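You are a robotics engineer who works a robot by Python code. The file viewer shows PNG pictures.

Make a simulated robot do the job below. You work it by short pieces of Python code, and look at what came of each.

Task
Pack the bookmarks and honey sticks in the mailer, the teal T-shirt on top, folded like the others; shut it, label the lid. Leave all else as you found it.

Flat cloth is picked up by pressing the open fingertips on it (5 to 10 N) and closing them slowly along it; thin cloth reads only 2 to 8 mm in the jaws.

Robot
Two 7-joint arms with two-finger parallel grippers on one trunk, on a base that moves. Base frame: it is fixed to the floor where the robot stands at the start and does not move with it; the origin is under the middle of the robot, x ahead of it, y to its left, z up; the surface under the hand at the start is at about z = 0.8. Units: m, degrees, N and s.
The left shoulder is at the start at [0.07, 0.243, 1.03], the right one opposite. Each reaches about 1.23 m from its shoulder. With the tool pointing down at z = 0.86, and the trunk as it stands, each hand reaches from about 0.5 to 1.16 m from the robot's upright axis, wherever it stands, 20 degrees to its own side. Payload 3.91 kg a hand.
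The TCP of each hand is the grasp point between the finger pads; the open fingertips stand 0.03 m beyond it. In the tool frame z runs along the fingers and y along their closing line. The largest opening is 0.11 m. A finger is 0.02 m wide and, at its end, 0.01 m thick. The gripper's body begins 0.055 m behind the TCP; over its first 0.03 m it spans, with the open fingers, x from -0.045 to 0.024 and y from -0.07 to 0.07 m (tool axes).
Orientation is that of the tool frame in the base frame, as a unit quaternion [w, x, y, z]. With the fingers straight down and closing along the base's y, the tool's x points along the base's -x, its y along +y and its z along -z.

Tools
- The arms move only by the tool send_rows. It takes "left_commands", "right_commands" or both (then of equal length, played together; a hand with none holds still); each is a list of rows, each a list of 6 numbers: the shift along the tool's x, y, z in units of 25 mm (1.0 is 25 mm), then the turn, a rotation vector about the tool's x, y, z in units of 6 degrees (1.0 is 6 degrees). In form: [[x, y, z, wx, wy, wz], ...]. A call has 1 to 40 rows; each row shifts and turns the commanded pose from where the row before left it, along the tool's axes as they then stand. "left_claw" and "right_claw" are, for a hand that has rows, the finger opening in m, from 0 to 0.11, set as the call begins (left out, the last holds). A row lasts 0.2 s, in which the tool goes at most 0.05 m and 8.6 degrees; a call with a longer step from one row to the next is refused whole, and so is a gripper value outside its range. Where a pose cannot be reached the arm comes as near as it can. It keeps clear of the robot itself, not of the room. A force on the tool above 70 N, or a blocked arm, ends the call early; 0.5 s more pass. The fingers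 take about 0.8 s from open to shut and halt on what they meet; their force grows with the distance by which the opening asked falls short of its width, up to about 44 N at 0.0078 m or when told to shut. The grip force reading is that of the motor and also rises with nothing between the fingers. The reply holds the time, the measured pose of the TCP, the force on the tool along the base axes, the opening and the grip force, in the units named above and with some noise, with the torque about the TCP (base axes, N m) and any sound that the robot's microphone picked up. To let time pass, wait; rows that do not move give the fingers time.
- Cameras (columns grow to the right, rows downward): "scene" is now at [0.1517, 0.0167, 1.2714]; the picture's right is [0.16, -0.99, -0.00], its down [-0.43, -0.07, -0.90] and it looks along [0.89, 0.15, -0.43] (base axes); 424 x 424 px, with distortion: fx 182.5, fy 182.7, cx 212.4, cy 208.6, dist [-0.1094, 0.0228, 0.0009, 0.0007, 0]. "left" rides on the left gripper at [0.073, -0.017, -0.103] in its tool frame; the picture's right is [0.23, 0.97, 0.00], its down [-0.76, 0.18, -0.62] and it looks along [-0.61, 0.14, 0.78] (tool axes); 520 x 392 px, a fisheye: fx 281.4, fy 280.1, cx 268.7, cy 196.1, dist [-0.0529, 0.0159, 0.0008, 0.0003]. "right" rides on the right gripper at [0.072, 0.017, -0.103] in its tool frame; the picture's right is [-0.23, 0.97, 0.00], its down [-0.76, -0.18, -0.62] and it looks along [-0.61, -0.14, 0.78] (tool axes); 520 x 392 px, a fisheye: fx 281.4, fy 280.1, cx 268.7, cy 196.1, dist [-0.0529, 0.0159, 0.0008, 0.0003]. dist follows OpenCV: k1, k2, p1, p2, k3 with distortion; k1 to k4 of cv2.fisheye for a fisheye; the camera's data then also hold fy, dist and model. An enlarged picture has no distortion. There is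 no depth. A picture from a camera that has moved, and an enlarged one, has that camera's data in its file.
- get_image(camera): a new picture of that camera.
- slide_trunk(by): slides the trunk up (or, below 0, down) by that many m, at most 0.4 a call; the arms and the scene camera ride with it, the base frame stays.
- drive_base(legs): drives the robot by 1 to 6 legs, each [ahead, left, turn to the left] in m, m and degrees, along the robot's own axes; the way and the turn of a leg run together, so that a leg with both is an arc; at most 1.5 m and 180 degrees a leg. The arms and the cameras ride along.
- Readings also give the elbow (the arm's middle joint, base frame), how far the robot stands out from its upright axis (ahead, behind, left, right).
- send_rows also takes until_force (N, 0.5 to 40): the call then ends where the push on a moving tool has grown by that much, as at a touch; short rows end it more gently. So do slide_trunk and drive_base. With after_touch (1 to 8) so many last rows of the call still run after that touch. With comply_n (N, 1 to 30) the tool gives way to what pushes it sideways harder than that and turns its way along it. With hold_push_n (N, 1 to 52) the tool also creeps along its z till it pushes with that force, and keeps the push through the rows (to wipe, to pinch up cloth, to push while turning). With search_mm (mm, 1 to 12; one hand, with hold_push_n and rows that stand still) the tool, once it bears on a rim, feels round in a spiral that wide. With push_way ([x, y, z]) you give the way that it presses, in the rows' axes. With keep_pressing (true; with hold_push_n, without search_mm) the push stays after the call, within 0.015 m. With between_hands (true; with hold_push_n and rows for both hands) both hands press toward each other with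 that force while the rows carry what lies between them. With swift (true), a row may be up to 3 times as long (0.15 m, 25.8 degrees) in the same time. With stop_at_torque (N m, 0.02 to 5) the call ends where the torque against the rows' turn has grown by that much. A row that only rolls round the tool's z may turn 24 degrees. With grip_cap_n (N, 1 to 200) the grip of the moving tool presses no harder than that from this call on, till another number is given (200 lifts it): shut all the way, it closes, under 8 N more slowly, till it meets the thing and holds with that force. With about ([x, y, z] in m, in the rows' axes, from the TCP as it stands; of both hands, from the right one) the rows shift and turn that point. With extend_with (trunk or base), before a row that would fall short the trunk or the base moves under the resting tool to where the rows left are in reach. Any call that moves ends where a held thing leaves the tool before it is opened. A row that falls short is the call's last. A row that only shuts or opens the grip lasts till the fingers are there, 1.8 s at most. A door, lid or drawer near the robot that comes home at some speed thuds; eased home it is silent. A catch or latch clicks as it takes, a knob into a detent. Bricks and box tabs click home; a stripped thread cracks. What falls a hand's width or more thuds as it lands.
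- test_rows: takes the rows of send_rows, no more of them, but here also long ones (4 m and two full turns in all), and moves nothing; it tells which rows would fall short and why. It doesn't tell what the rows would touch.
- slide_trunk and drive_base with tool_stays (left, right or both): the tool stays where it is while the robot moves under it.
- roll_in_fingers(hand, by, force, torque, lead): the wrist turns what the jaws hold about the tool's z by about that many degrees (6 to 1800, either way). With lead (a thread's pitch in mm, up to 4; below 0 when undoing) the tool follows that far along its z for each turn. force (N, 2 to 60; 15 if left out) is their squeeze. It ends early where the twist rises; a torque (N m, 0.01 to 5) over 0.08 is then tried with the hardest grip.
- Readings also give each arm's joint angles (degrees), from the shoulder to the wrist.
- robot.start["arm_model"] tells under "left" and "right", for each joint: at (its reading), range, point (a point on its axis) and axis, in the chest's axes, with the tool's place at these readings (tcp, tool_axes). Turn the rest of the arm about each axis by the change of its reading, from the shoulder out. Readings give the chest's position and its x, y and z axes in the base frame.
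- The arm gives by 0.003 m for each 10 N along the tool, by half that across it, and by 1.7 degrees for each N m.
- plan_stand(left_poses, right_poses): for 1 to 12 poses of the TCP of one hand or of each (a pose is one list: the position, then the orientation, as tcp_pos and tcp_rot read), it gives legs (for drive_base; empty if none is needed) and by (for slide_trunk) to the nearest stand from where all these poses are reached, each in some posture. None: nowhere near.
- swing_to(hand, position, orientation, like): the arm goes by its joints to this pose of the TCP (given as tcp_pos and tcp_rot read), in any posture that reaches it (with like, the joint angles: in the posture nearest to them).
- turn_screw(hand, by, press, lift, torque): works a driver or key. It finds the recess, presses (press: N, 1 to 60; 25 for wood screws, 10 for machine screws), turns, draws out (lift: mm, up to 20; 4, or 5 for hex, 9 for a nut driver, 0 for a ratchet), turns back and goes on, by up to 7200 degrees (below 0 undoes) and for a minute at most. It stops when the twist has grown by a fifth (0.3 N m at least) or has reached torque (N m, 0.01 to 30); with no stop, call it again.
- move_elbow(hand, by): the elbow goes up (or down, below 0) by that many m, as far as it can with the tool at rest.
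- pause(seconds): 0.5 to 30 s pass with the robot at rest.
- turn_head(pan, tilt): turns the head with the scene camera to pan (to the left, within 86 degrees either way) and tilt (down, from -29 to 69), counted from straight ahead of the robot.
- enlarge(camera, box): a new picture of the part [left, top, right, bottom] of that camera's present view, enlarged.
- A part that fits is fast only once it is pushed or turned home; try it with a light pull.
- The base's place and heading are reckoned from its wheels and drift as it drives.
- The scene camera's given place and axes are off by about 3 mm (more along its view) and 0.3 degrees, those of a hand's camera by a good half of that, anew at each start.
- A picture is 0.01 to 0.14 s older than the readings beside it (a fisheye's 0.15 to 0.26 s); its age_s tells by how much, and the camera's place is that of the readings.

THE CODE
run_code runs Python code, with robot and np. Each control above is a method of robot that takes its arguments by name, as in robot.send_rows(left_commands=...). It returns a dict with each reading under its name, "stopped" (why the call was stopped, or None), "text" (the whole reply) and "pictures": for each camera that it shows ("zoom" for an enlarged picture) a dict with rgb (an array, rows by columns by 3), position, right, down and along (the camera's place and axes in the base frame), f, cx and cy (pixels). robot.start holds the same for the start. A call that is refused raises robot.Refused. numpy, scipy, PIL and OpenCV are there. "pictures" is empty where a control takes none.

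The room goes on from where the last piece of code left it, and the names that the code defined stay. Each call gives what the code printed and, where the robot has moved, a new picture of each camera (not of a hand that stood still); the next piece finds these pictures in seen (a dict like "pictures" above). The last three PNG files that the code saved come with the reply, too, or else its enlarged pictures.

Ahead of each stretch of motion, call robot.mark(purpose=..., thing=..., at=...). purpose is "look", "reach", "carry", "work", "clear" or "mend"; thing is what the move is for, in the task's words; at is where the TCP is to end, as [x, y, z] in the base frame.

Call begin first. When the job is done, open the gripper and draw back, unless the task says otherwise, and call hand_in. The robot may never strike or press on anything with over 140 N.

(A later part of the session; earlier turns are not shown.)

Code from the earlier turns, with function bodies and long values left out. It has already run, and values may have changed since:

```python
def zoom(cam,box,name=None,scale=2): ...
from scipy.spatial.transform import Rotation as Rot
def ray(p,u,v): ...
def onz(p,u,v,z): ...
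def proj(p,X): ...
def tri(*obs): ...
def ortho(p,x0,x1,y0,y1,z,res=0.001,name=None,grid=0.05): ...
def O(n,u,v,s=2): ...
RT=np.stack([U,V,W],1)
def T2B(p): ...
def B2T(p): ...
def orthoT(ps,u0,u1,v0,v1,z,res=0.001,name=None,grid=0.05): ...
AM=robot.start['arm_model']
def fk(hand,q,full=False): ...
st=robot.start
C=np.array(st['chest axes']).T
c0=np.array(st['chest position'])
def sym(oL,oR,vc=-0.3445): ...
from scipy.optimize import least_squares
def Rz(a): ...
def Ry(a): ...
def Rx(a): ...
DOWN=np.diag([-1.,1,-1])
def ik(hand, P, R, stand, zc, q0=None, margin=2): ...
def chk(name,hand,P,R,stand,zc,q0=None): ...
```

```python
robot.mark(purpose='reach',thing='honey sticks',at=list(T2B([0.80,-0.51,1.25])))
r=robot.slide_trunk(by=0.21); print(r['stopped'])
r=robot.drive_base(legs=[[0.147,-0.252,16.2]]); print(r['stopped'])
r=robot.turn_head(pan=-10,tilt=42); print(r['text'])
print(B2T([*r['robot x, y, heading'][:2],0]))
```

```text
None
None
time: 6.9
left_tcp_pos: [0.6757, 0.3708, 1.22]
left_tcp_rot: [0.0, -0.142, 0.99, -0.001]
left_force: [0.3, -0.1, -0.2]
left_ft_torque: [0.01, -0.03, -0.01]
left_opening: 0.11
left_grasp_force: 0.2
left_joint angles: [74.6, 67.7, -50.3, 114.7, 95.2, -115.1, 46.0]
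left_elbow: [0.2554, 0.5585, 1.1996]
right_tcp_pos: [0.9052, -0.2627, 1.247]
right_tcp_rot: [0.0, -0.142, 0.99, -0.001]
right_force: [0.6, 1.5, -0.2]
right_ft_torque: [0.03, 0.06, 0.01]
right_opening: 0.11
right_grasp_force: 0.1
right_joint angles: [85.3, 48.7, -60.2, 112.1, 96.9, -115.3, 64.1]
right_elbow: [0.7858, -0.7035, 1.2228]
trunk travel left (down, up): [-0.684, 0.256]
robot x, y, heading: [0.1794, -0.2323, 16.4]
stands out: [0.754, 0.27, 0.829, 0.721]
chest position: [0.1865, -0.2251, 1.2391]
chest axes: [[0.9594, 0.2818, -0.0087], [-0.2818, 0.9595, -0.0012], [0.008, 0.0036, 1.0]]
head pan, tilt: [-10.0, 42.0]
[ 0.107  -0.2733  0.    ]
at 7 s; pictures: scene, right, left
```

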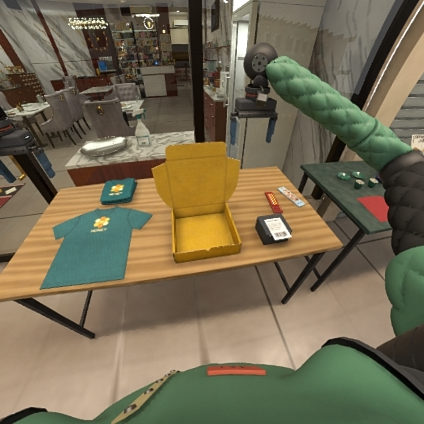

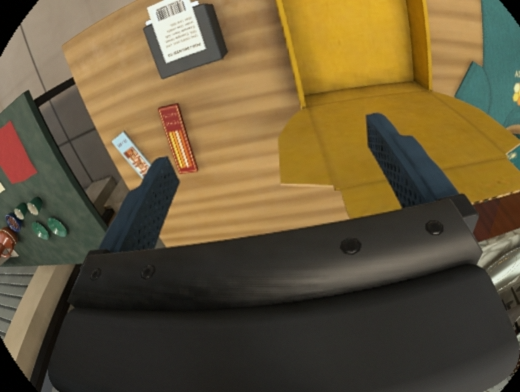

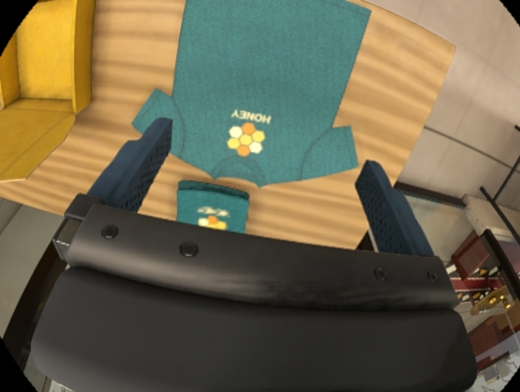

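```python
zoom('scene',[255,178,315,238],'it2');
zoom('right',[100,85,220,205],'rit');
zoom('scene',[98,172,140,214],'stack2');
```

```text
at 7 s; pictures: it2.png, rit.png, stack2.png
```

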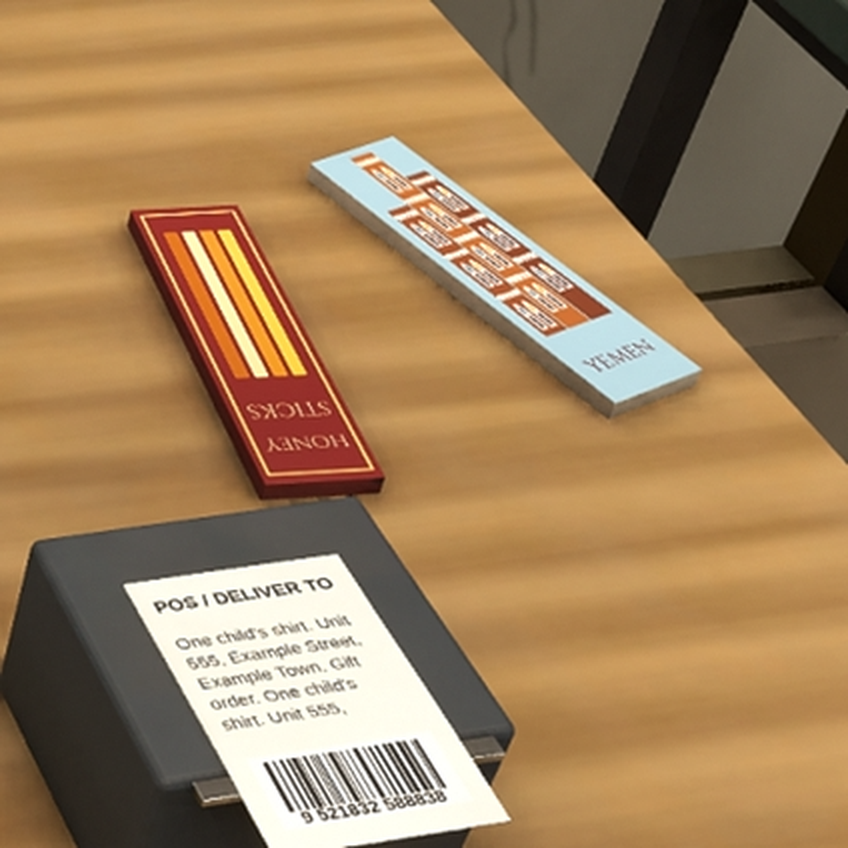

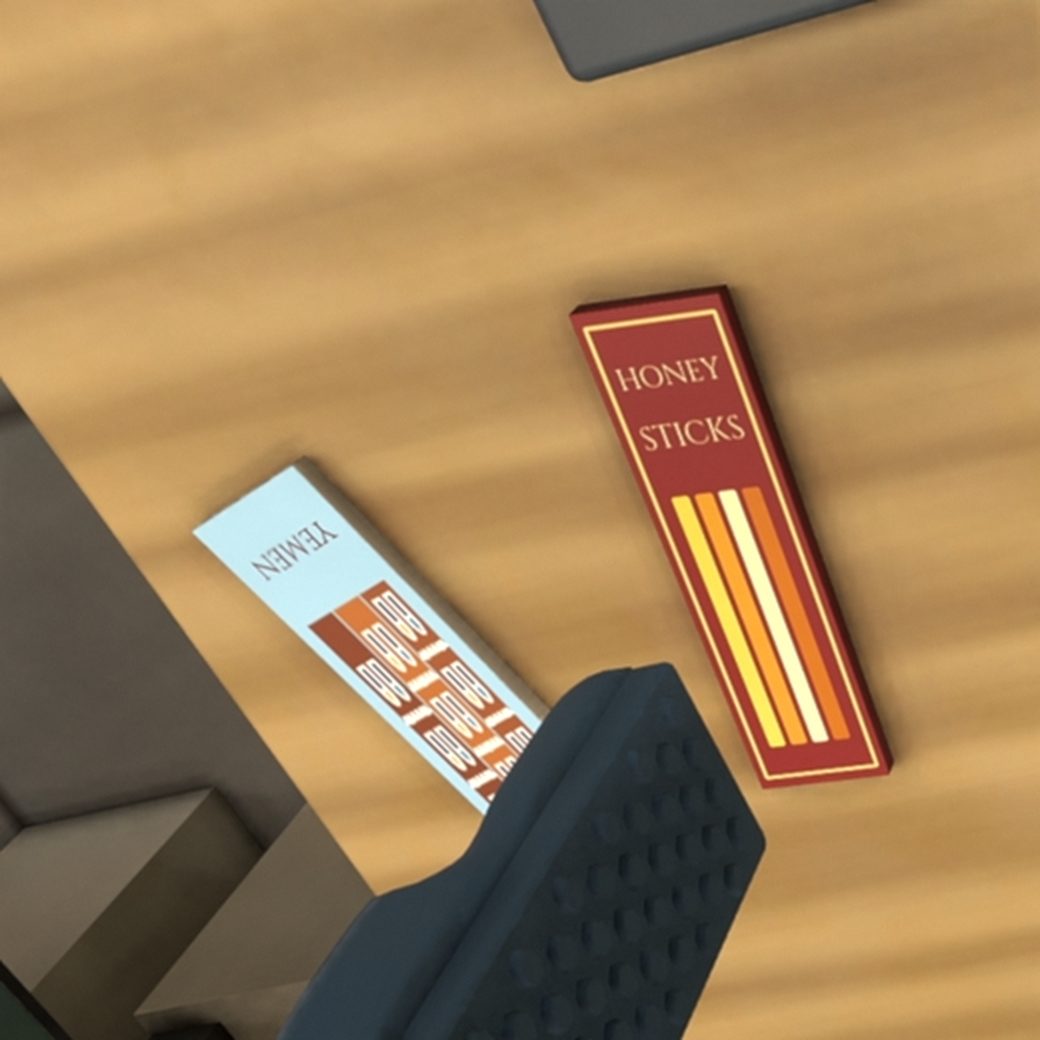

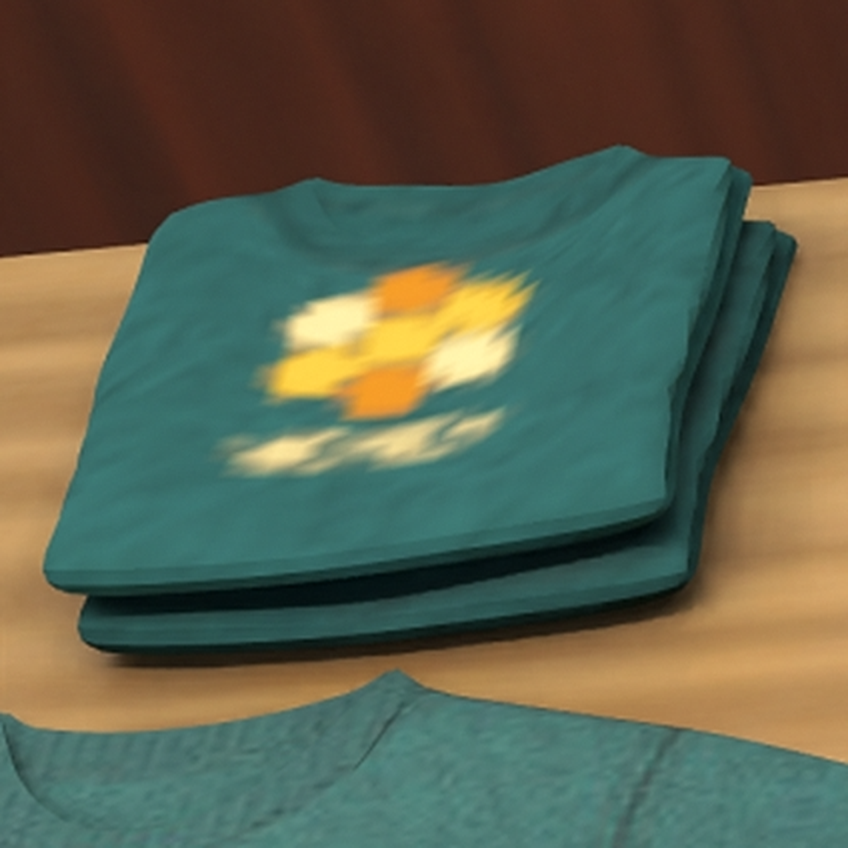

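```python
def triT(*o):
    X,e=tri(*o); return B2T(X),e
print('honey',triT(O('it2',131,211),O('rit',887,774)),triT(O('it2',240,205),O('rit',762,787)),triT(O('it2',262,486),O('rit',721,292)),triT(O('it2',384,477),O('rit',570,315)),sep='\n')
print('book',triT(O('it2',614,404),O('rit',294,464)),triT(O('it2',702,370),O('rit',193,531)))
print([B2T(onz(*O('it2',*p),0.808)) for p in [(310,164),(393,137),(614,404),(702,370)]])
print('stack',triT(O('stack',78,488),O('stack2',46,572)),triT(O('stack',697,458),O('stack2',668,500)),triT(O('stack',690,213),O('stack2',730,158)),triT(O('stack',572,208),O('stack2',622,146)),triT(O('stack',270,225),O('stack2',317,178)),triT(O('stack',135,243),O('stack2',168,215)),sep='\n')
zoom('scene',[160,190,250,280],'b2');
zoom('left',[160,160,270,240],'lstack');
S1=seen['scene']
orthoT([seen['right']],0.55,1.15,-1.0,-0.1,0.803,res=0.0009,name='o2');
```

```text
honey
(array([ 1.0357, -0.7352,  0.807 ]), [0.0012, 0.0012])
(array([ 1.0294, -0.7816,  0.8091]), [0.0002, 0.0002])
(array([ 0.8616, -0.7179,  0.8069]), [0.0007, 0.0007])
(array([ 0.8573, -0.7655,  0.8081]), [0.0004, 0.0004])
book (array([ 0.8808, -0.8749,  0.8088]), [0.0003, 0.0003]) (array([ 0.894 , -0.9211,  0.8086]), [0.0002, 0.0002])
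[array([ 1.054 , -0.8258,  0.808 ]), array([ 1.0671, -0.8721,  0.808 ]), array([ 0.8814, -0.8752,  0.808 ]), array([ 0.8945, -0.9214,  0.808 ])]
stack
(array([1.0623, 0.1863, 0.8497]), [0.0021, 0.0021])
(array([1.072 , 0.021 , 0.8453]), [0.0025, 0.0025])
(array([1.2472, 0.0265, 0.851 ]), [0.0029, 0.0029])
(array([1.2689, 0.0654, 0.8461]), [0.0029, 0.0029])
(array([1.2685, 0.1617, 0.8446]), [0.0027, 0.0027])
(array([1.2462, 0.2003, 0.8491]), [0.0028, 0.0028])
at 7 s; pictures: b2.png, lstack.png, o2.png
```

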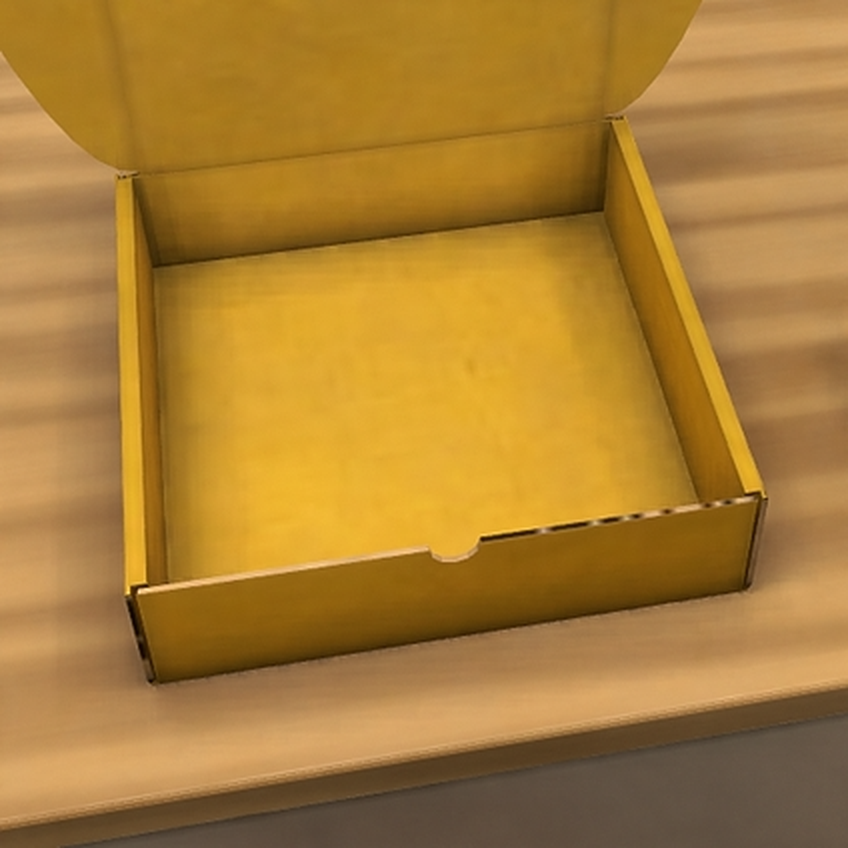

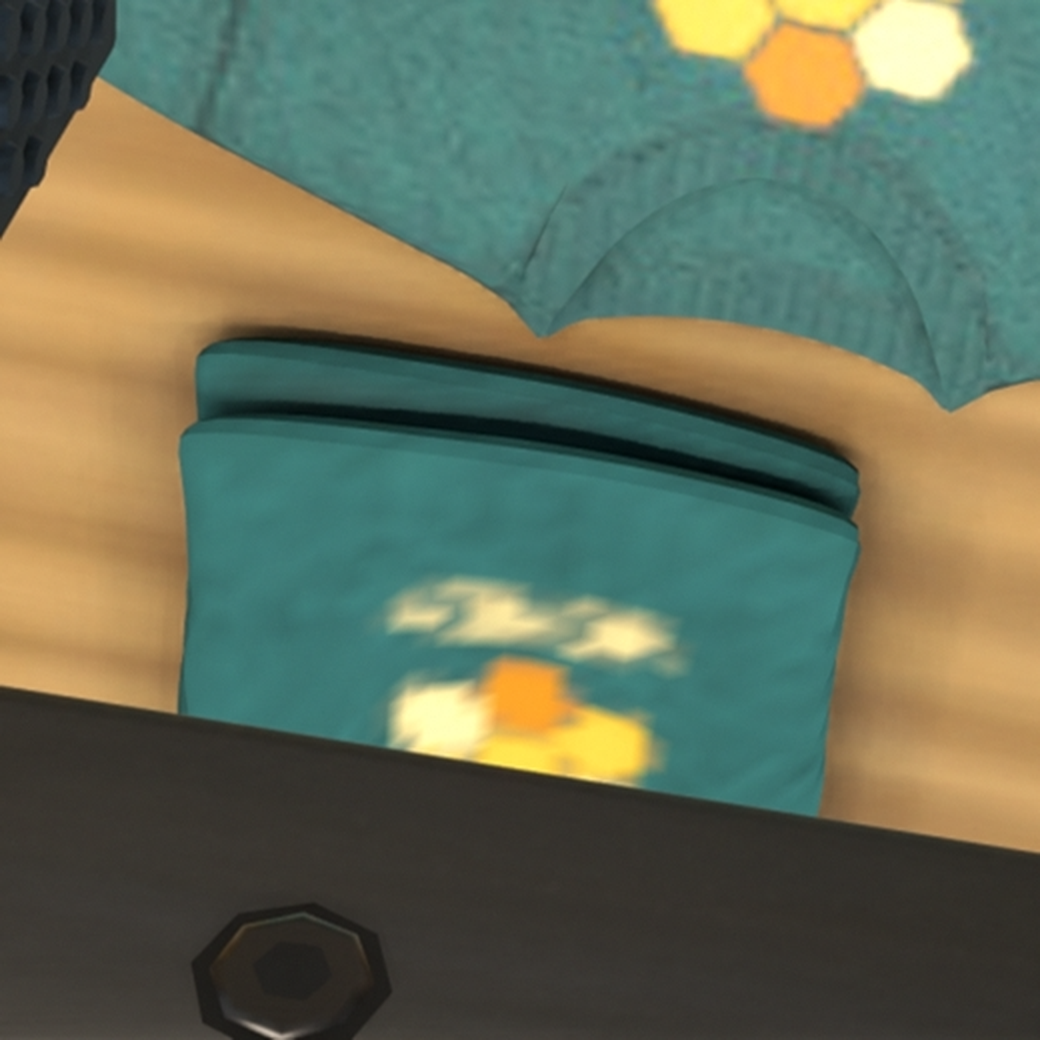

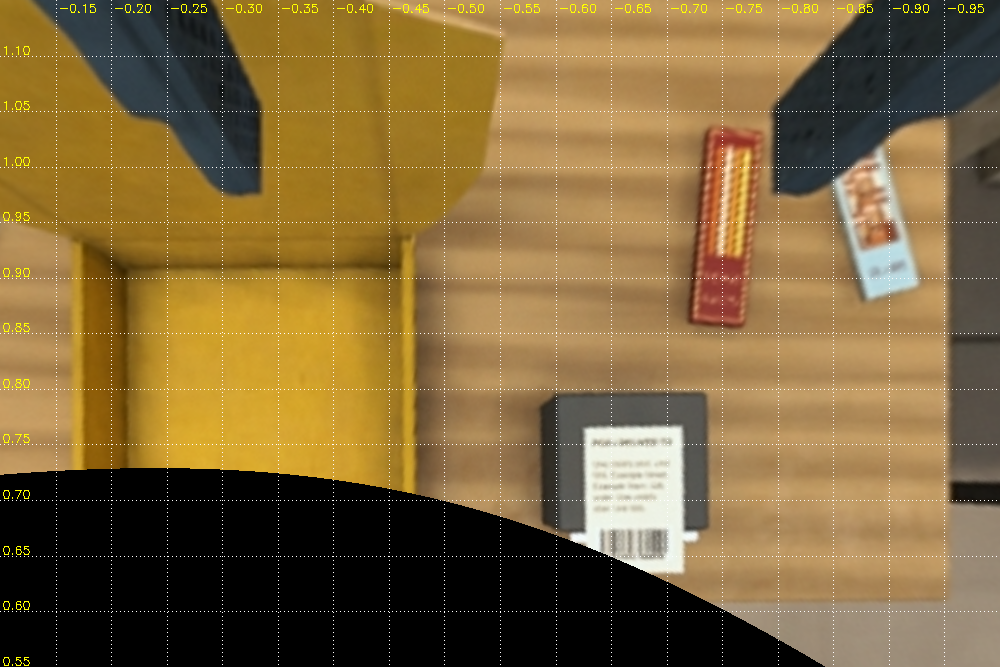

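```python
from scipy.spatial.transform import Slerp
from scipy.ndimage import gaussian_filter1d
last=r
def pose(hand,r=None):
    r=r or last; w,x,y,z=r[hand+'_tcp_rot']
    return B2T(r[hand+'_tcp_pos']), RT.T@Rot.from_quat([x,y,z,w]).as_matrix()
def to_rows(P0,R0,poses):
    rows=[]
    for P,R in poses:
        rows.append([float(a) for a in np.r_[R0.T@(P-P0)/0.025,np.degrees(Rot.from_matrix(R0.T@R).as_rotvec())/6]]); P0,R0=P,R
    return rows
def dense(wps,blend):
    Ps=np.array([w[0] for w in wps],float); Rs=Rot.from_matrix(np.array([w[1] for w in wps]))
    d=np.maximum(np.linalg.norm(np.diff(Ps,axis=0),axis=1),np.degrees((Rs[:-1].inv()*Rs[1:]).magnitude())*0.0058)+1e-6
    s=np.r_[0,np.cumsum(d)]; n=max(int(s[-1]/0.001),20); ss=np.linspace(0,s[-1],n)
    P=np.stack([np.interp(ss,s,Ps[:,i]) for i in range(3)],1); q=Slerp(s,Rs)(ss).as_quat()
    for i in range(1,n):
        if q[i]@q[i-1]<0: q[i]*=-1
    if blend and len(wps)>2:
        X=np.c_[P,q]; Xp=np.r_[2*X[0]-X[:0:-1],X,2*X[-1]-X[-2::-1]]
        X=gaussian_filter1d(Xp,min(blend/(s[-1]/n),n/5),axis=0)[n-1:2*n-1]; P,q=X[:,:3],X[:,3:]
    return P,Rot.from_quat(q),s[-1]
def ease(n,a=0.22):
    t=(np.arange(n)+.5)/n; v=np.minimum(1,np.minimum(t,1-t)/a+0.15); return np.cumsum(v)/v.sum()
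def build(step=0.04,blend=0.02,n=None,**hw):
    D={h:dense([pose(h)]+[(np.array(p,float),R) for p,R in w],blend) for h,w in hw.items()}
    n=n or max(2,int(np.ceil(max(d[2] for d in D.values())/step/0.83)))
    out={}
    for h,(P,R,L) in D.items():
        t=np.clip(ease(n)*(len(P)-1),0,len(P)-1); k=np.arange(len(P))
        Pi=np.stack([np.interp(t,k,P[:,i]) for i in range(3)],1); Ri=Slerp(k,R)(t).as_matrix()
        out[h+'_commands']=to_rows(*pose(h),list(zip(Pi,Ri)))
    return out
def show(r):
    s='t=%.1f stop=%s'%(r['time'],r['stopped'])
    for h in('left','right'):
        P,R=pose(h,r); s+='\n %s P%s z%s y%s F%s T%s open %.4f grip %.1f q%s'%(h,P,R[:,2].round(2),R[:,1].round(2),B2T(r[h+'_force']).round(1),B2T(r[h+'_ft_torque']).round(2),r[h+'_opening'],r[h+'_grasp_force'],np.round(r[h+'_joint angles']).astype(int))
    known=('time','left_','right_','trunk t','robot x','stands','chest','head pan')
    ex=[l for l in r['text'].split('\n') if not l.startswith(known)]
    print(s,*ex,sep='\n')
def send(quiet=False,**kw):
    global last
    last=robot.send_rows(**kw)
    if not quiet or last['stopped']: show(last)
    return last
def go(left=None,right=None,step=0.04,blend=0.02,n=None,test=False,**kw):
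    hw={h:w for h,w in(('left',left),('right',right)) if w is not None}
    c=build(step,blend,n,**hw)
    if test: print(len(list(c.values())[0]),'rows',robot.test_rows(**c)['text']); return
    return send(**c,**kw)
def mark(p,t,at): robot.mark(purpose=p,thing=t,at=[float(a) for a in T2B(at)])
ZERO=[0.]*6
print('box',[B2T(onz(*O('b2',*p),0.87)) for p in [(116,176),(626,117),(125,596),(768,495)]])
Rb=Rz(15.9)@DOWN
wp=[([0.86,-0.74,1.10],Rz(10)@DOWN),([0.974,-0.8736,0.92],Rb),([0.974,-0.8736,0.845],Rb)]
go(right=wp,test=True)
mark('reach','bookmarks',[0.974,-0.8736,0.832])
go(right=wp,right_claw=0.075);
```

```text
box [array([ 0.9094, -0.2017,  0.87  ]), array([ 0.9106, -0.4708,  0.87  ]), array([ 0.6544, -0.2031,  0.87  ]), array([ 0.6584, -0.4737,  0.87  ])]
19 rows every row is in reach
t=11.9 stop=None
 left P[0.7521 0.1646 1.2213] z[ 0.  0. -1.] y[-0.  1.  0.] F[-0.7  0.2  0.3] T[ 0.01  0.04 -0.02] open 0.1100 grip 0.1 q[  75   68  -50  115   95 -115   46]
 right P[ 0.9714 -0.8766  0.8459] z[ 0.  0. -1.] y[-0.27  0.96  0.  ] F[ 0.  -0.6  1.4] T[0.   0.   0.02] open 0.0747 grip 0.1 q[ 72  58 -83  71  84 -78  -3]
right joints allow a turn about the tool's z of: [170.0, -160.0]
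at 12 s; pictures: scene, right
```

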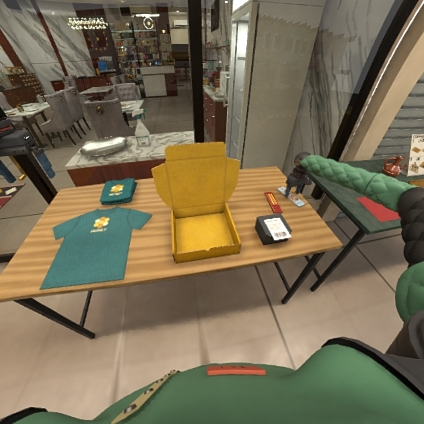

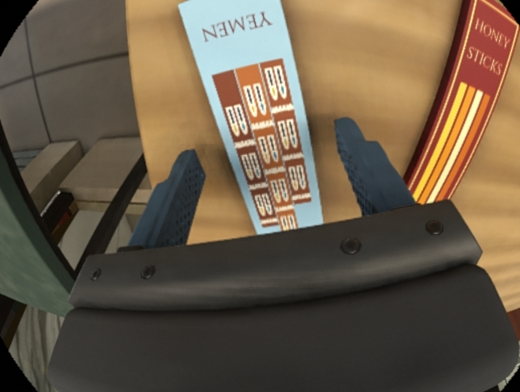

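```python
p=seen['right']; P,R=pose('right')
for px in [(254,232),(324,222),(179,5),(278,0)]:
    X=B2T(onz(p,*px,0.808)); print(X,(R.T@(X-P)).round(4))
go(right=[([0.974,-0.8736,0.826],Rb)],n=4,until_force=4);
```

```text
[ 1.0437 -0.8844  0.808 ] [-0.0675 -0.0272  0.0379]
[ 1.0318 -0.8354  0.808 ] [-0.0693  0.0233  0.0379]
[ 0.8929 -0.9246  0.808 ] [ 0.0886 -0.0249  0.0379]
[ 0.8916 -0.8766  0.808 ] [0.0768 0.0216 0.0379]
t=13.6 stop=stopped in row 4 (right hand): the force on the tool changed by as much as was asked; the commanded pose now lies on the row's line, as far along as the tool got
 left P[0.7524 0.1647 1.2211] z[ 0.  0. -1.] y[-0.  1.  0.] F[ 1.2  0.6 -0.1] T[ 0.02  0.01 -0.03] open 0.1100 grip 0.1 q[  75   68  -50  115   95 -115   46]
 right P[ 0.9757 -0.8715  0.8303] z[ 0.  0. -1.] y[-0.27  0.96  0.  ] F[-0.3 -0.3 -0.2] T[-0.    0.02  0.  ] open 0.0747 grip 0.1 q[ 71  57 -83  70  83 -78  -3]
right joints allow a turn about the tool's z of: [170.0, -160.0]
stopped in row 4 (right hand): the force on the tool changed by as much as was asked; the commanded pose now lies on the row's line, as far along as the tool got
at 14 s; pictures: scene, right
```

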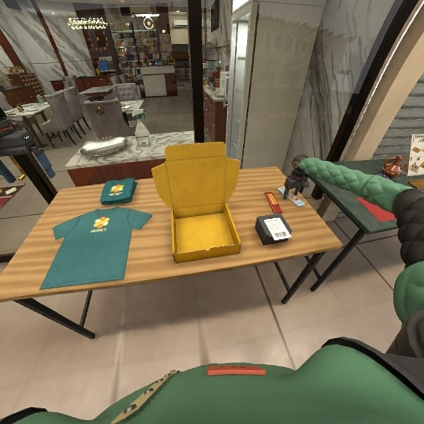

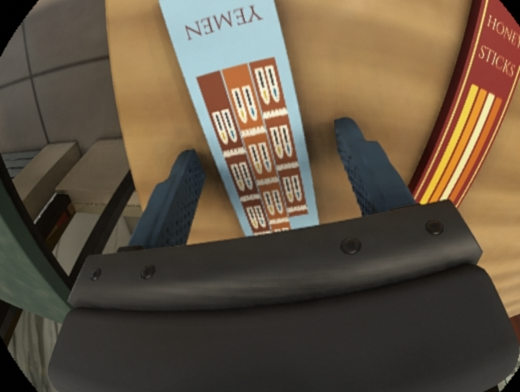

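```python
send(right_commands=[[0,0,-0.02,0,0,0]],right_claw=0.0,grip_cap_n=20);
if last['right_opening']<0.04 or last['right_opening']>0.052: send(right_commands=[ZERO]*3)
assert 0.04<last['right_opening']<0.052
mark('carry','bookmarks',[0.788,-0.295,0.835])
go(right=[([0.965,-0.87,0.93],Rb),([0.79,-0.68,0.96],Rz(5)@DOWN),([0.783,-0.295,0.95],DOWN),([0.786,-0.295,0.845],DOWN)]);
```

```text
t=15.5 stop=None
 left P[0.7519 0.1647 1.2214] z[ 0.  0. -1.] y[-0.  1.  0.] F[ 0.7 -0.5  0.4] T[-0.04  0.01  0.03] open 0.1100 grip 0.1 q[  75   68  -50  115   95 -115   46]
 right P[ 0.9753 -0.8718  0.8307] z[-0.  0. -1.] y[-0.27  0.96  0.  ] F[0.5 0.5 0.6] T[-0.02 -0.06  0.  ] open 0.0474 grip 16.6 q[ 71  57 -83  70  83 -78  -3]
right joints allow a turn about the tool's z of: [170.0, -160.0]
t=21.8 stop=None
 left P[0.753  0.1665 1.2202] z[-0. -0. -1.] y[-0.  1. -0.] F[0.5 0.8 0.8] T[-0.05  0.02  0.03] open 0.1100 grip 0.0 q[  75   68  -50  115   95 -115   46]
 right P[ 0.7825 -0.2957  0.8424] z[ 0. -0. -1.] y[-0.  1. -0.] F[-0.1  0.4 -0.9] T[-0.   -0.05  0.  ] open 0.0473 grip 16.9 q[ 70  33 -88 109  70 -87  76]
right joints allow a turn about the tool's z of: [100.0, -250.0]
at 22 s; pictures: scene, right
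```

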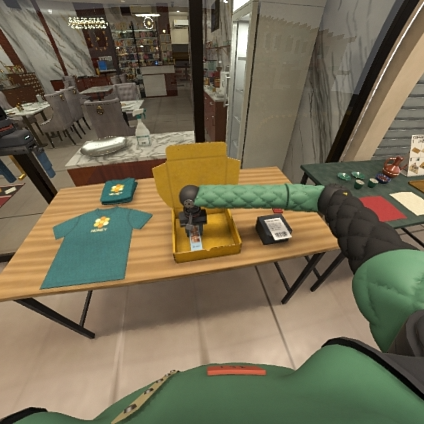

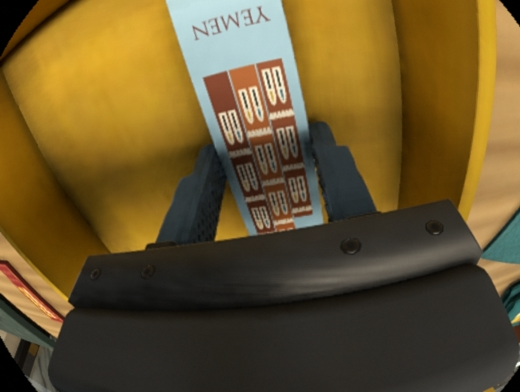

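```python
P,R=pose('right')
go(right=[([P[0],P[1],0.829],DOWN)],n=3,until_force=3);
mark('clear','bookmarks',[0.784,-0.295,0.93])
send(right_commands=[[0,0,-0.02,0,0,0]],right_claw=0.07,quiet=True)
Rh=Rz(-5.5)@DOWN
mark('reach','honey sticks',[0.946,-0.75,0.831])
go(right=[([0.784,-0.297,0.95],DOWN),([0.79,-0.66,0.96],DOWN),([0.946,-0.750,0.92],Rh),([0.946,-0.750,0.843],Rh)]);
```

```text
t=23.1 stop=stopped in row 3 (right hand): the force on the tool changed by as much as was asked; the commanded pose now lies on the row's line, as far along as the tool got
 left P[0.7532 0.1665 1.2201] z[-0. -0. -1.] y[-0.  1. -0.] F[-0.3 -1.3  0.1] T[-0.03  0.01 -0.04] open 0.1100 grip 0.1 q[  75   68  -50  115   95 -115   46]
 right P[ 0.7838 -0.2954  0.8338] z[ 0. -0. -1.] y[-0.  1. -0.] F[ 0.2  0.4 -0.8] T[-0.02  0.03  0.01] open 0.0473 grip 17.1 q[ 69  33 -88 108  70 -86  76]
right joints allow a turn about the tool's z of: [100.0, -250.0]
stopped in row 3 (right hand): the force on the tool changed by as much as was asked; the commanded pose now lies on the row's line, as far along as the tool got
t=28.6 stop=None
 left P[0.753  0.166  1.2214] z[ 0.  0. -1.] y[-0.  1.  0.] F[ 0.   0.5 -0.2] T[ 0.    0.01 -0.03] open 0.1100 grip 0.1 q[  75   68  -50  115   95 -115   46]
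 right P[ 0.9462 -0.7525  0.8408] z[-0.  0. -1.] y[0.09 1.   0.  ] F[-0.4  0.7  0.3] T[-0.02  0.03  0.01] open 0.0702 grip 0.1 q[ 70  57 -83  84  80 -79  32]
right joints allow a turn about the tool's z of: [140.0, -200.0]
at 29 s; pictures: scene, right
```

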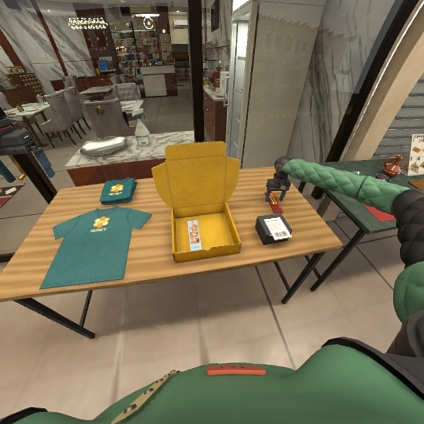

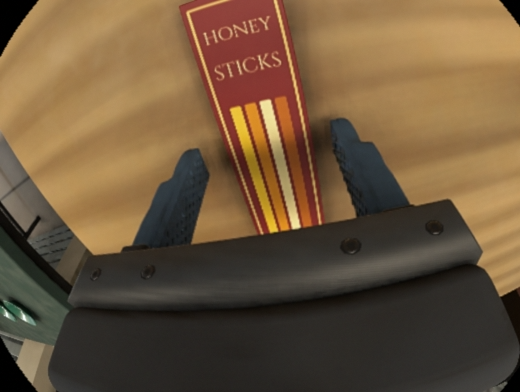

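```python
go(right=[([0.946,-0.7515,0.828],Rh)],n=3,until_force=3,quiet=True);
send(right_commands=[[0,0,-0.02,0,0,0]],right_claw=0.0,grip_cap_n=20);
assert 0.04<last['right_opening']<0.052
mark('carry','honey sticks',[0.785,-0.381,0.835])
go(right=[([0.94,-0.75,0.94],Rh),([0.80,-0.64,0.965],DOWN),([0.783,-0.381,0.95],DOWN),([0.785,-0.381,0.845],DOWN)]);
P,R=pose('right')
go(right=[([0.785,-0.381,0.829],DOWN)],n=3,until_force=3);
```

```text
t=30.0 stop=stopped in row 3 (right hand): the force on the tool changed by as much as was asked; the commanded pose now lies on the row's line, as far along as the tool got
 left P[0.7531 0.1661 1.2212] z[ 0.  0. -1.] y[-0.  1.  0.] F[-1.   0.2  0.1] T[ 0.02 -0.01 -0.03] open 0.1100 grip 0.1 q[  75   68  -50  115   95 -115   46]
 right P[ 0.9461 -0.7518  0.8304] z[-0. -0. -1.] y[ 0.1   0.99 -0.  ] F[0.2 0.3 0.5] T[-0.02 -0.03 -0.01] open 0.0702 grip 0.0 q[ 70  56 -83  83  80 -79  33]
right joints allow a turn about the tool's z of: [140.0, -200.0]
stopped in row 3 (right hand): the force on the tool changed by as much as was asked; the commanded pose now lies on the row's line, as far along as the tool got
t=31.8 stop=None
 left P[0.753  0.166  1.2214] z[ 0.  0. -1.] y[-0.  1.  0.] F[ 0.3 -0.1 -0.6] T[-0.02 -0.02  0.  ] open 0.1100 grip 0.0 q[  75   68  -50  115   95 -115   46]
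 right P[ 0.9458 -0.7511  0.8312] z[ 0.  0. -1.] y[0.1  0.99 0.  ] F[-1.  -0.4  2.2] T[ 0.06 -0.05  0.02] open 0.0471 grip 16.9 q[ 70  56 -82  84  80 -79  33]
right joints allow a turn about the tool's z of: [140.0, -200.0]
t=36.1 stop=None
 left P[0.7516 0.1648 1.2212] z[-0. -0. -1.] y[-0.  1. -0.] F[-1.1  0.9  0.1] T[ 0.   -0.02  0.  ] open 0.1100 grip 0.0 q[  75   68  -50  115   95 -115   46]
 right P[ 0.7853 -0.3811  0.8449] z[-0. -0. -1.] y[-0.  1. -0.] F[ 0.5  0.4 -0.6] T[-0.01  0.01  0.  ] open 0.0471 grip 17.7 q[ 69  41 -87 112  71 -86  71]
right joints allow a turn about the tool's z of: [120.0, -240.0]
t=37.4 stop=stopped in row 3 (right hand): the force on the tool changed by as much as was asked; the commanded pose now lies on the row's line, as far along as the tool got
 left P[0.752  0.1648 1.2209] z[-0. -0. -1.] y[-0.  1. -0.] F[ 0.  -0.2  0.4] T[0.   0.   0.01] open 0.1100 grip 0.0 q[  75   68  -50  115   95 -115   46]
 right P[ 0.7847 -0.38    0.8349] z[-0. -0. -1.] y[-0.  1. -0.] F[-0.8  0.6  1.4] T[-0.01  0.06 -0.04] open 0.0471 grip 16.8 q[ 68  41 -87 111  70 -86  70]
right joints allow a turn about the tool's z of: [120.0, -240.0]
stopped in row 3 (right hand): the force on the tool changed by as much as was asked; the commanded pose now lies on the row's line, as far along as the tool got
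at 37 s; pictures: scene, right
```

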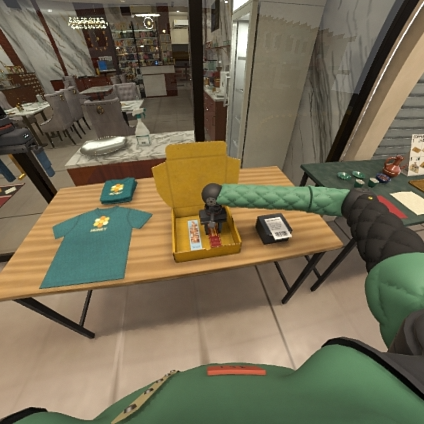

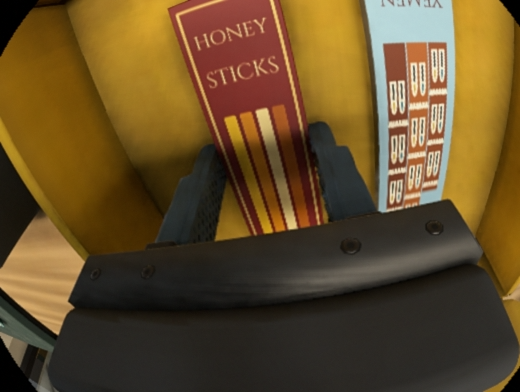

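```python
mark('clear','honey sticks',[0.68,-0.40,1.0])
send(right_commands=[[0,0,-0.02,0,0,0]],right_claw=0.06,quiet=True)
go(right=[([0.785,-0.381,0.94],DOWN),([0.68,-0.40,1.0],DOWN)]);
zc=1.24
for s2 in [(0.10,0.20,0)]:
    chk('sh','left',[1.025,0.08,0.83],DOWN,s2,zc)
    chk('sh up','left',[1.02,0.02,1.18],DOWN,s2,zc)
    chk('sh dn','left',[1.02,0.365,0.83],Rx(-40)@DOWN,s2,zc)
    chk('slv','left',[0.95,0.03,0.83],DOWN,s2,zc)
    chk('hem','right',[0.645,0.08,0.83],DOWN,s2,zc)
    chk('hem up','right',[0.64,0.02,1.18],DOWN,s2,zc)
    chk('hem dn','right',[0.64,0.365,0.83],Rx(-40)@DOWN,s2,zc)
print((Rx(-40)@DOWN)[:,2])
p=robot.get_image(camera='left')['pictures']['left']
orthoT([p],-0.2,1.8,0.0,2.2,0.0,res=0.003,name='floor',grid=0.2);
```

```text
t=40.3 stop=None
 left P[0.7519 0.165  1.2209] z[-0. -0. -1.] y[-0.  1. -0.] F[ 0.2 -0.2  0. ] T[ 0.    0.01 -0.02] open 0.1100 grip 0.1 q[  75   68  -50  115   95 -115   46]
 right P[ 0.6788 -0.3994  1.0009] z[-0. -0. -1.] y[-0.  1. -0.] F[-0.7  0.4 -0.1] T[-0.02 -0.02  0.  ] open 0.0602 grip 0.1 q[ 76  48 -80 130  82 -96  81]
right joints allow a turn about the tool's z of: [90.0, -250.0]
sh left q [ 68.   4. -76.  56.  65. -88.  50.] err 0.000 0.0 elbow [0.68 0.44 1.05]
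sh up left q [  88.   -2.  -70.   55.   77. -106.   54.] err 0.000 0.0 elbow [0.71 0.39 1.24]
sh dn left q [ 52.  31. -53.  71.  92. -75.  24.] err 0.000 0.0 elbow [0.57 0.7  0.97]
slv left q [ 66.   4. -76.  67.  64. -91.  60.] err 0.000 0.0 elbow [0.67 0.44 1.03]
hem right q [ 55.  45. -80. 126.  62. -92.  78.] err 0.000 0.0 elbow [ 0.51 -0.4   1.02]
hem up right q [  81.   50.  -62.  132.  100. -109.   82.] err 0.000 0.0 elbow [ 0.54 -0.44  1.2 ]
hem dn right q [  78.   -2. -108.   95.   84. -113.  102.] err 0.000 0.0 elbow [0.7  0.01 1.12]
[ 0.     -0.6428 -0.766 ]
at 40 s; pictures: scene, right, floor.png
```

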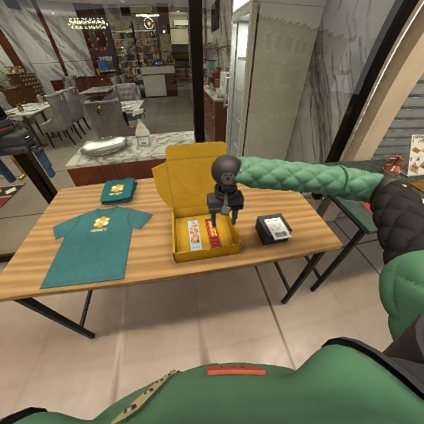

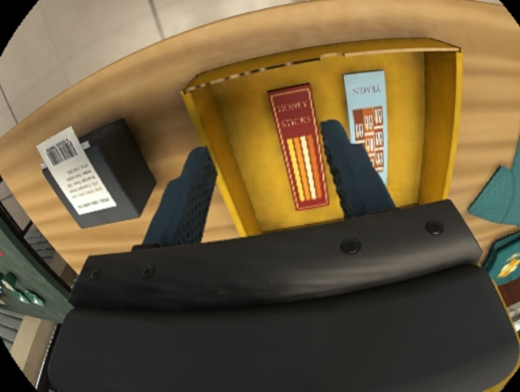

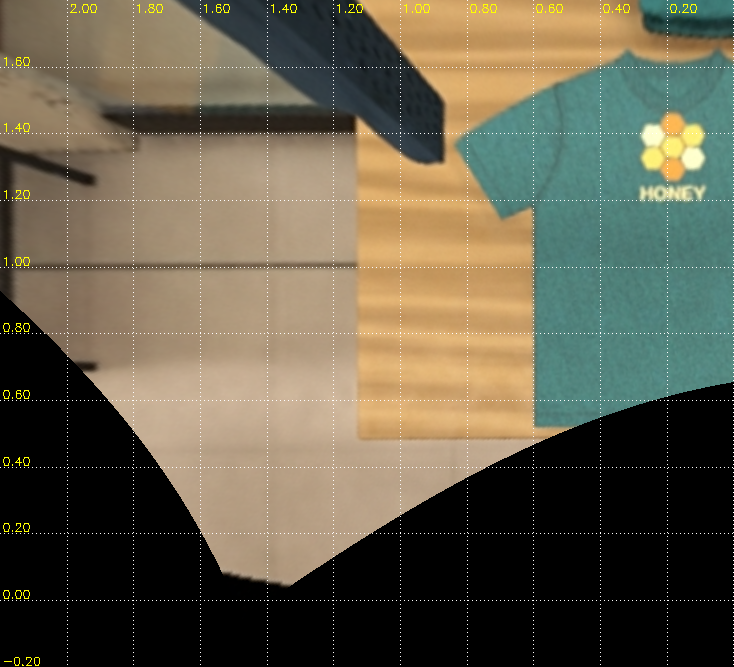

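```python
mark('reach','teal T-shirt',[0.67,0.09,1.0])
last=robot.drive_base(legs=[[-0.01,0.49,0]]); show(last); print(last['robot x, y, heading'],B2T([*last['robot x, y, heading'][:2],0]))
def mosaic(box,size=80,cam='scene'):
    x0,y0,x1,y1=box; st=size-12
    return [robot.enlarge(camera=cam,box=[int(x),int(y),int(min(x+size,423)),int(min(y+size,423))])['pictures']['zoom'] for x in range(x0,x1-12,st) for y in range(y0,y1-12,st)]
tiles=mosaic([90,160,290,300])
orthoT(tiles,0.55,1.35,-0.3,0.6,0.802,res=0.001,name='o1');
```

```text
t=43.7 stop=None
 left P[0.745  0.6526 1.2218] z[-0.  0. -1.] y[0. 1. 0.] F[-0.  -0.7 -0.2] T[ 0.   -0.02  0.  ] open 0.1100 grip 0.0 q[  75   68  -50  115   95 -115   46]
 right P[0.6712 0.0866 0.9991] z[-0. -0. -1.] y[-0.  1. -0.] F[ 0.2  0.6 -0.8] T[ 0.02 -0.01  0.01] open 0.0602 grip 0.0 q[ 76  48 -80 130  82 -96  81]
[0.028, 0.2381, 16.3] [0.0937 0.2207 0.    ]
at 44 s; pictures: scene, right, left, o1.png
```

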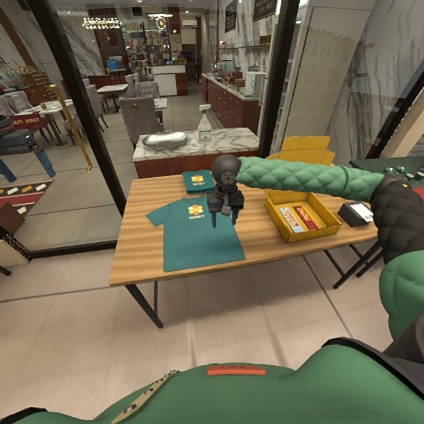

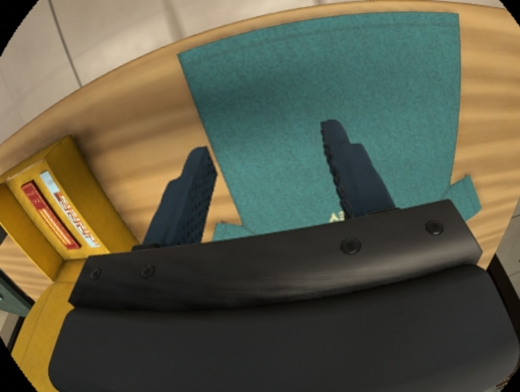

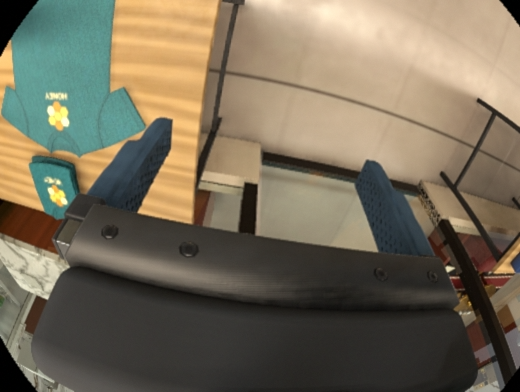

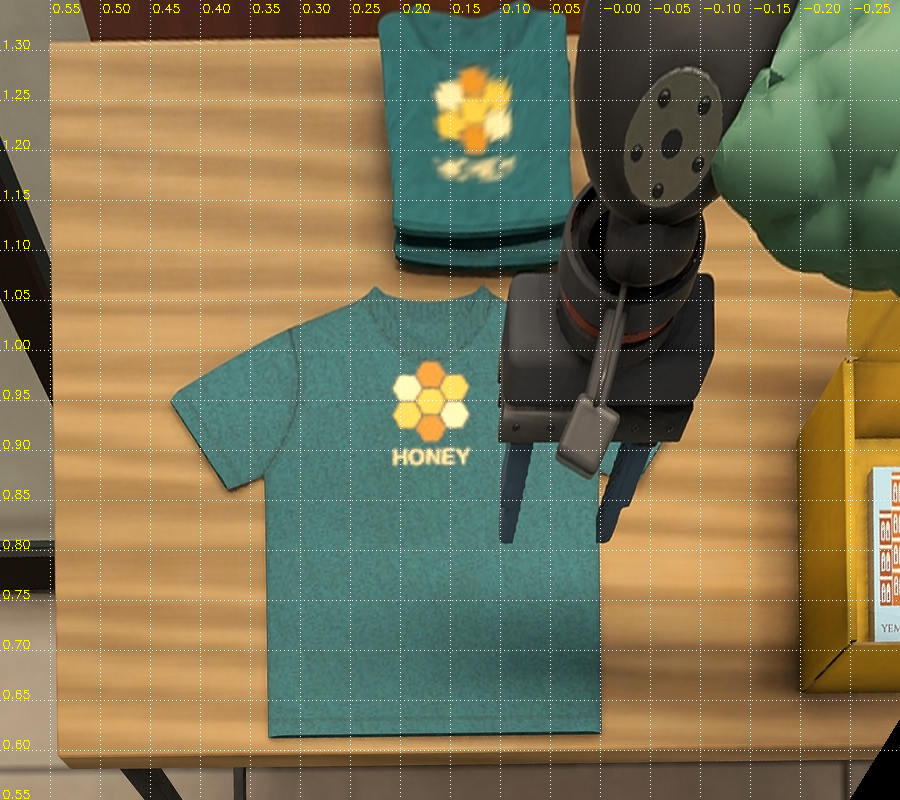

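```python
p=seen['right']
print(B2T(onz(p,178.5,55,0.802)),B2T(onz(p,458,14,0.802)))
mark('reach','teal T-shirt',[1.018,0.087,0.832])
wl=[([0.99,0.13,0.95],DOWN),([1.018,0.087,0.845],DOWN)]; wr=[([0.640,0.082,0.92],DOWN),([0.638,0.082,0.845],DOWN)]
go(left=wl,right=wr,test=True)
go(left=wl,right=wr,left_claw=0.05,right_claw=0.05);
```

```text
[ 0.6195 -0.0009  0.802 ] [0.6158 0.3291 0.802 ]
23 rows every row is in reach
t=49.5 stop=None
 left P[1.0172 0.0876 0.8463] z[-0. -0. -1.] y[-0.  1. -0.] F[-0.2  0.4 -0.3] T[-0.   -0.01 -0.02] open 0.0501 grip 0.1 q[ 73   5 -82  60  72 -86  54]
 right P[0.6365 0.0833 0.8463] z[-0.  0. -1.] y[-0.  1.  0.] F[-0.  -0.4 -0.3] T[0.01 0.01 0.01] open 0.0499 grip 0.1 q[ 65  48 -88 129  66 -88  81]
left joints allow a turn about the tool's z of: [220.0, -120.0]
right joints allow a turn about the tool's z of: [110.0, -260.0]
at 49 s; pictures: scene, right, left
```

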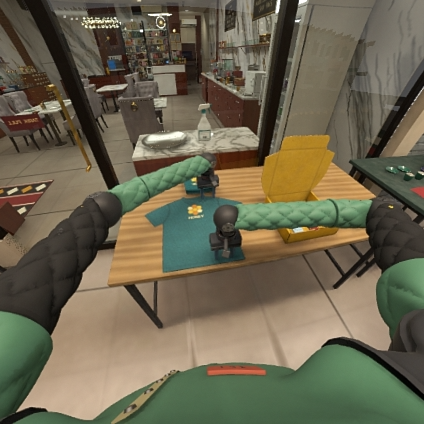

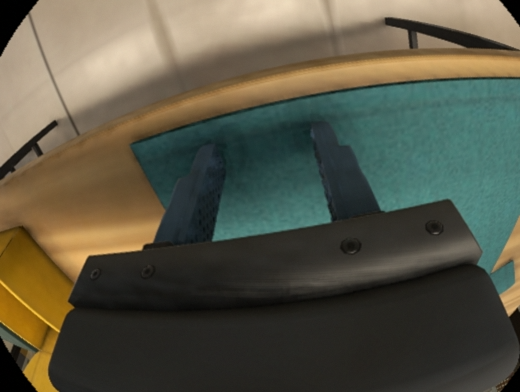

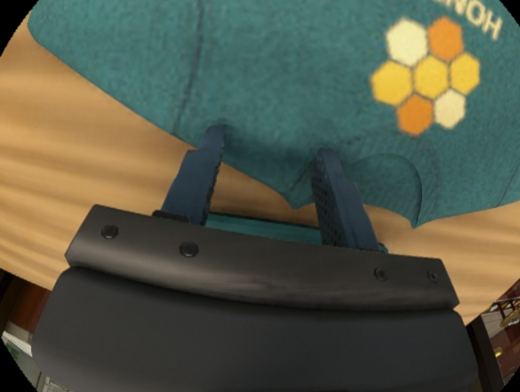

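```python
p=seen['left']
print('collar tips',B2T(onz(p,297,209,0.802)),B2T(onz(p,416,227,0.802)),'shoulder',B2T(onz(p,172,135,0.802)),B2T(onz(p,250,178,0.802)))
p=seen['right']
print('hem',B2T(onz(p,132,145,0.802)),B2T(onz(p,270,99,0.802)))
go(left=[([1.016,0.087,0.832],DOWN)],right=[([0.639,0.082,0.832],DOWN)],n=3,quiet=True)
send(left_commands=[ZERO]*6,right_commands=[ZERO]*6,hold_push_n=7);
```

```text
collar tips [1.0647 0.1188 0.802 ] [1.0621 0.2235 0.802 ] shoulder [1.0256 0.0301 0.802 ] [1.0465 0.0823 0.802 ]
hem [0.6177 0.0001 0.802 ] [0.6132 0.0912 0.802 ]
t=52.0 stop=None
 left P[1.0164 0.0857 0.8333] z[ 0.  0. -1.] y[-0.  1.  0.] F[0.4 0.8 6. ] T[ 0.09 -0.03 -0.04] open 0.0501 grip 0.0 q[ 73   5 -83  59  72 -85  54]
 right P[0.6405 0.0825 0.8328] z[ 0. -0. -1.] y[-0.  1. -0.] F[-0.4  1.4  8.4] T[0.09 0.03 0.03] open 0.0499 grip 0.4 q[ 64  48 -88 128  65 -87  81]
left joints allow a turn about the tool's z of: [220.0, -120.0]
right joints allow a turn about the tool's z of: [110.0, -260.0]
at 52 s; pictures: scene, right, left
```

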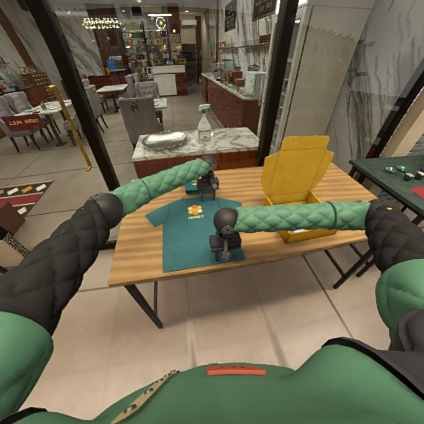

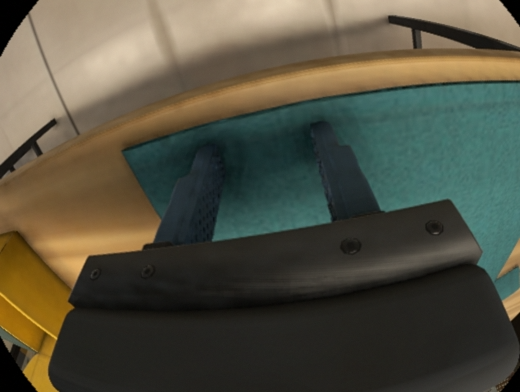

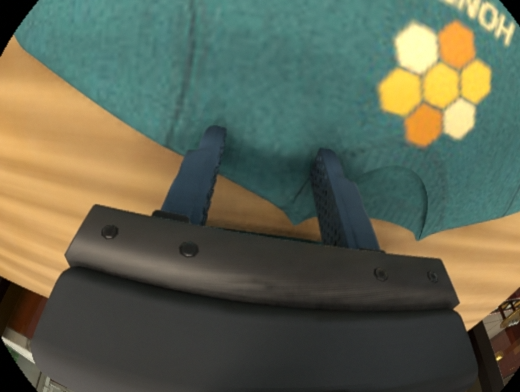

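```python
mark('work','teal T-shirt',[1.016,0.087,0.833])
send(left_commands=[ZERO]*8,right_commands=[ZERO]*8,hold_push_n=7,left_claw=0.0,right_claw=0.0,grip_cap_n=40);
```

```text
t=58.6 stop=None
 left P[1.0164 0.0854 0.8334] z[ 0.    0.01 -1.  ] y[-0.    1.    0.01] F[-1.7  1.   6.1] T[0.09 0.05 0.01] open 0.0039 grip 16.3 q[ 73   5 -83  59  72 -85  54]
 right P[0.6393 0.0811 0.8325] z[ 0.  0. -1.] y[-0.  1.  0.] F[0.3 1.4 7.3] T[0.06 0.02 0.01] open 0.0042 grip 13.8 q[ 64  48 -88 128  65 -87  80]
left joints allow a turn about the tool's z of: [220.0, -120.0]
right joints allow a turn about the tool's z of: [110.0, -260.0]
at 59 s; pictures: scene, right, left
```

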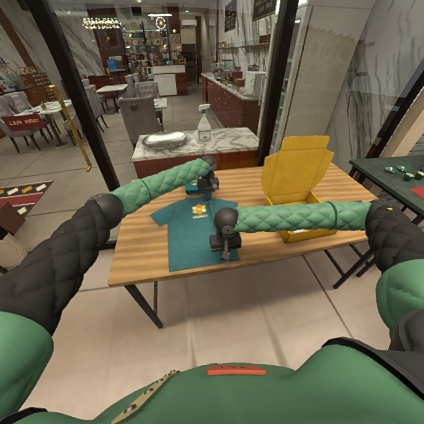

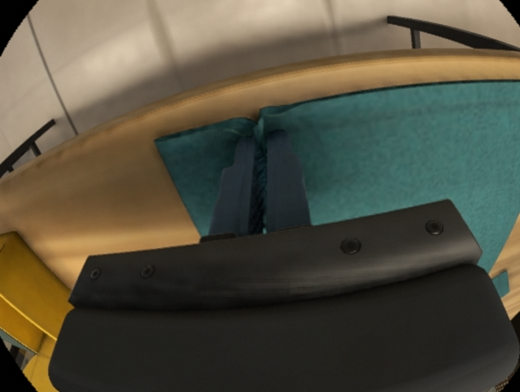

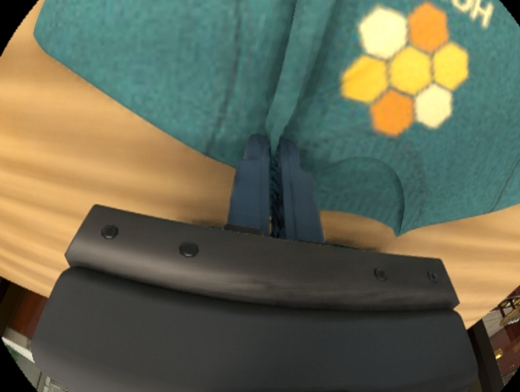

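```python
mark('work','teal T-shirt',[1.008,0.03,1.17])
go(left=[([1.010,0.085,0.95],DOWN)],right=[([0.630,0.081,0.95],DOWN)],step=0.025);
zoom('scene',[140,170,270,300],'a');
```

```text
t=60.3 stop=None
 left P[1.0081 0.0864 0.947 ] z[-0. -0. -1.] y[-0.  1. -0.] F[-0.6 -0.2 -0.4] T[-0.01  0.02 -0.04] open 0.0039 grip 15.3 q[ 78   7 -80  65  75 -92  57]
 right P[0.6297 0.0831 0.9475] z[-0. -0. -1.] y[-0.  1. -0.] F[ 1.3 -1.5  0. ] T[ 0.05 -0.06 -0.03] open 0.0042 grip 13.1 q[ 71  49 -82 134  76 -94  84]
left joints allow a turn about the tool's z of: [220.0, -120.0]
right joints allow a turn about the tool's z of: [90.0, -250.0]
at 61 s; pictures: scene, right, left, a.png
```

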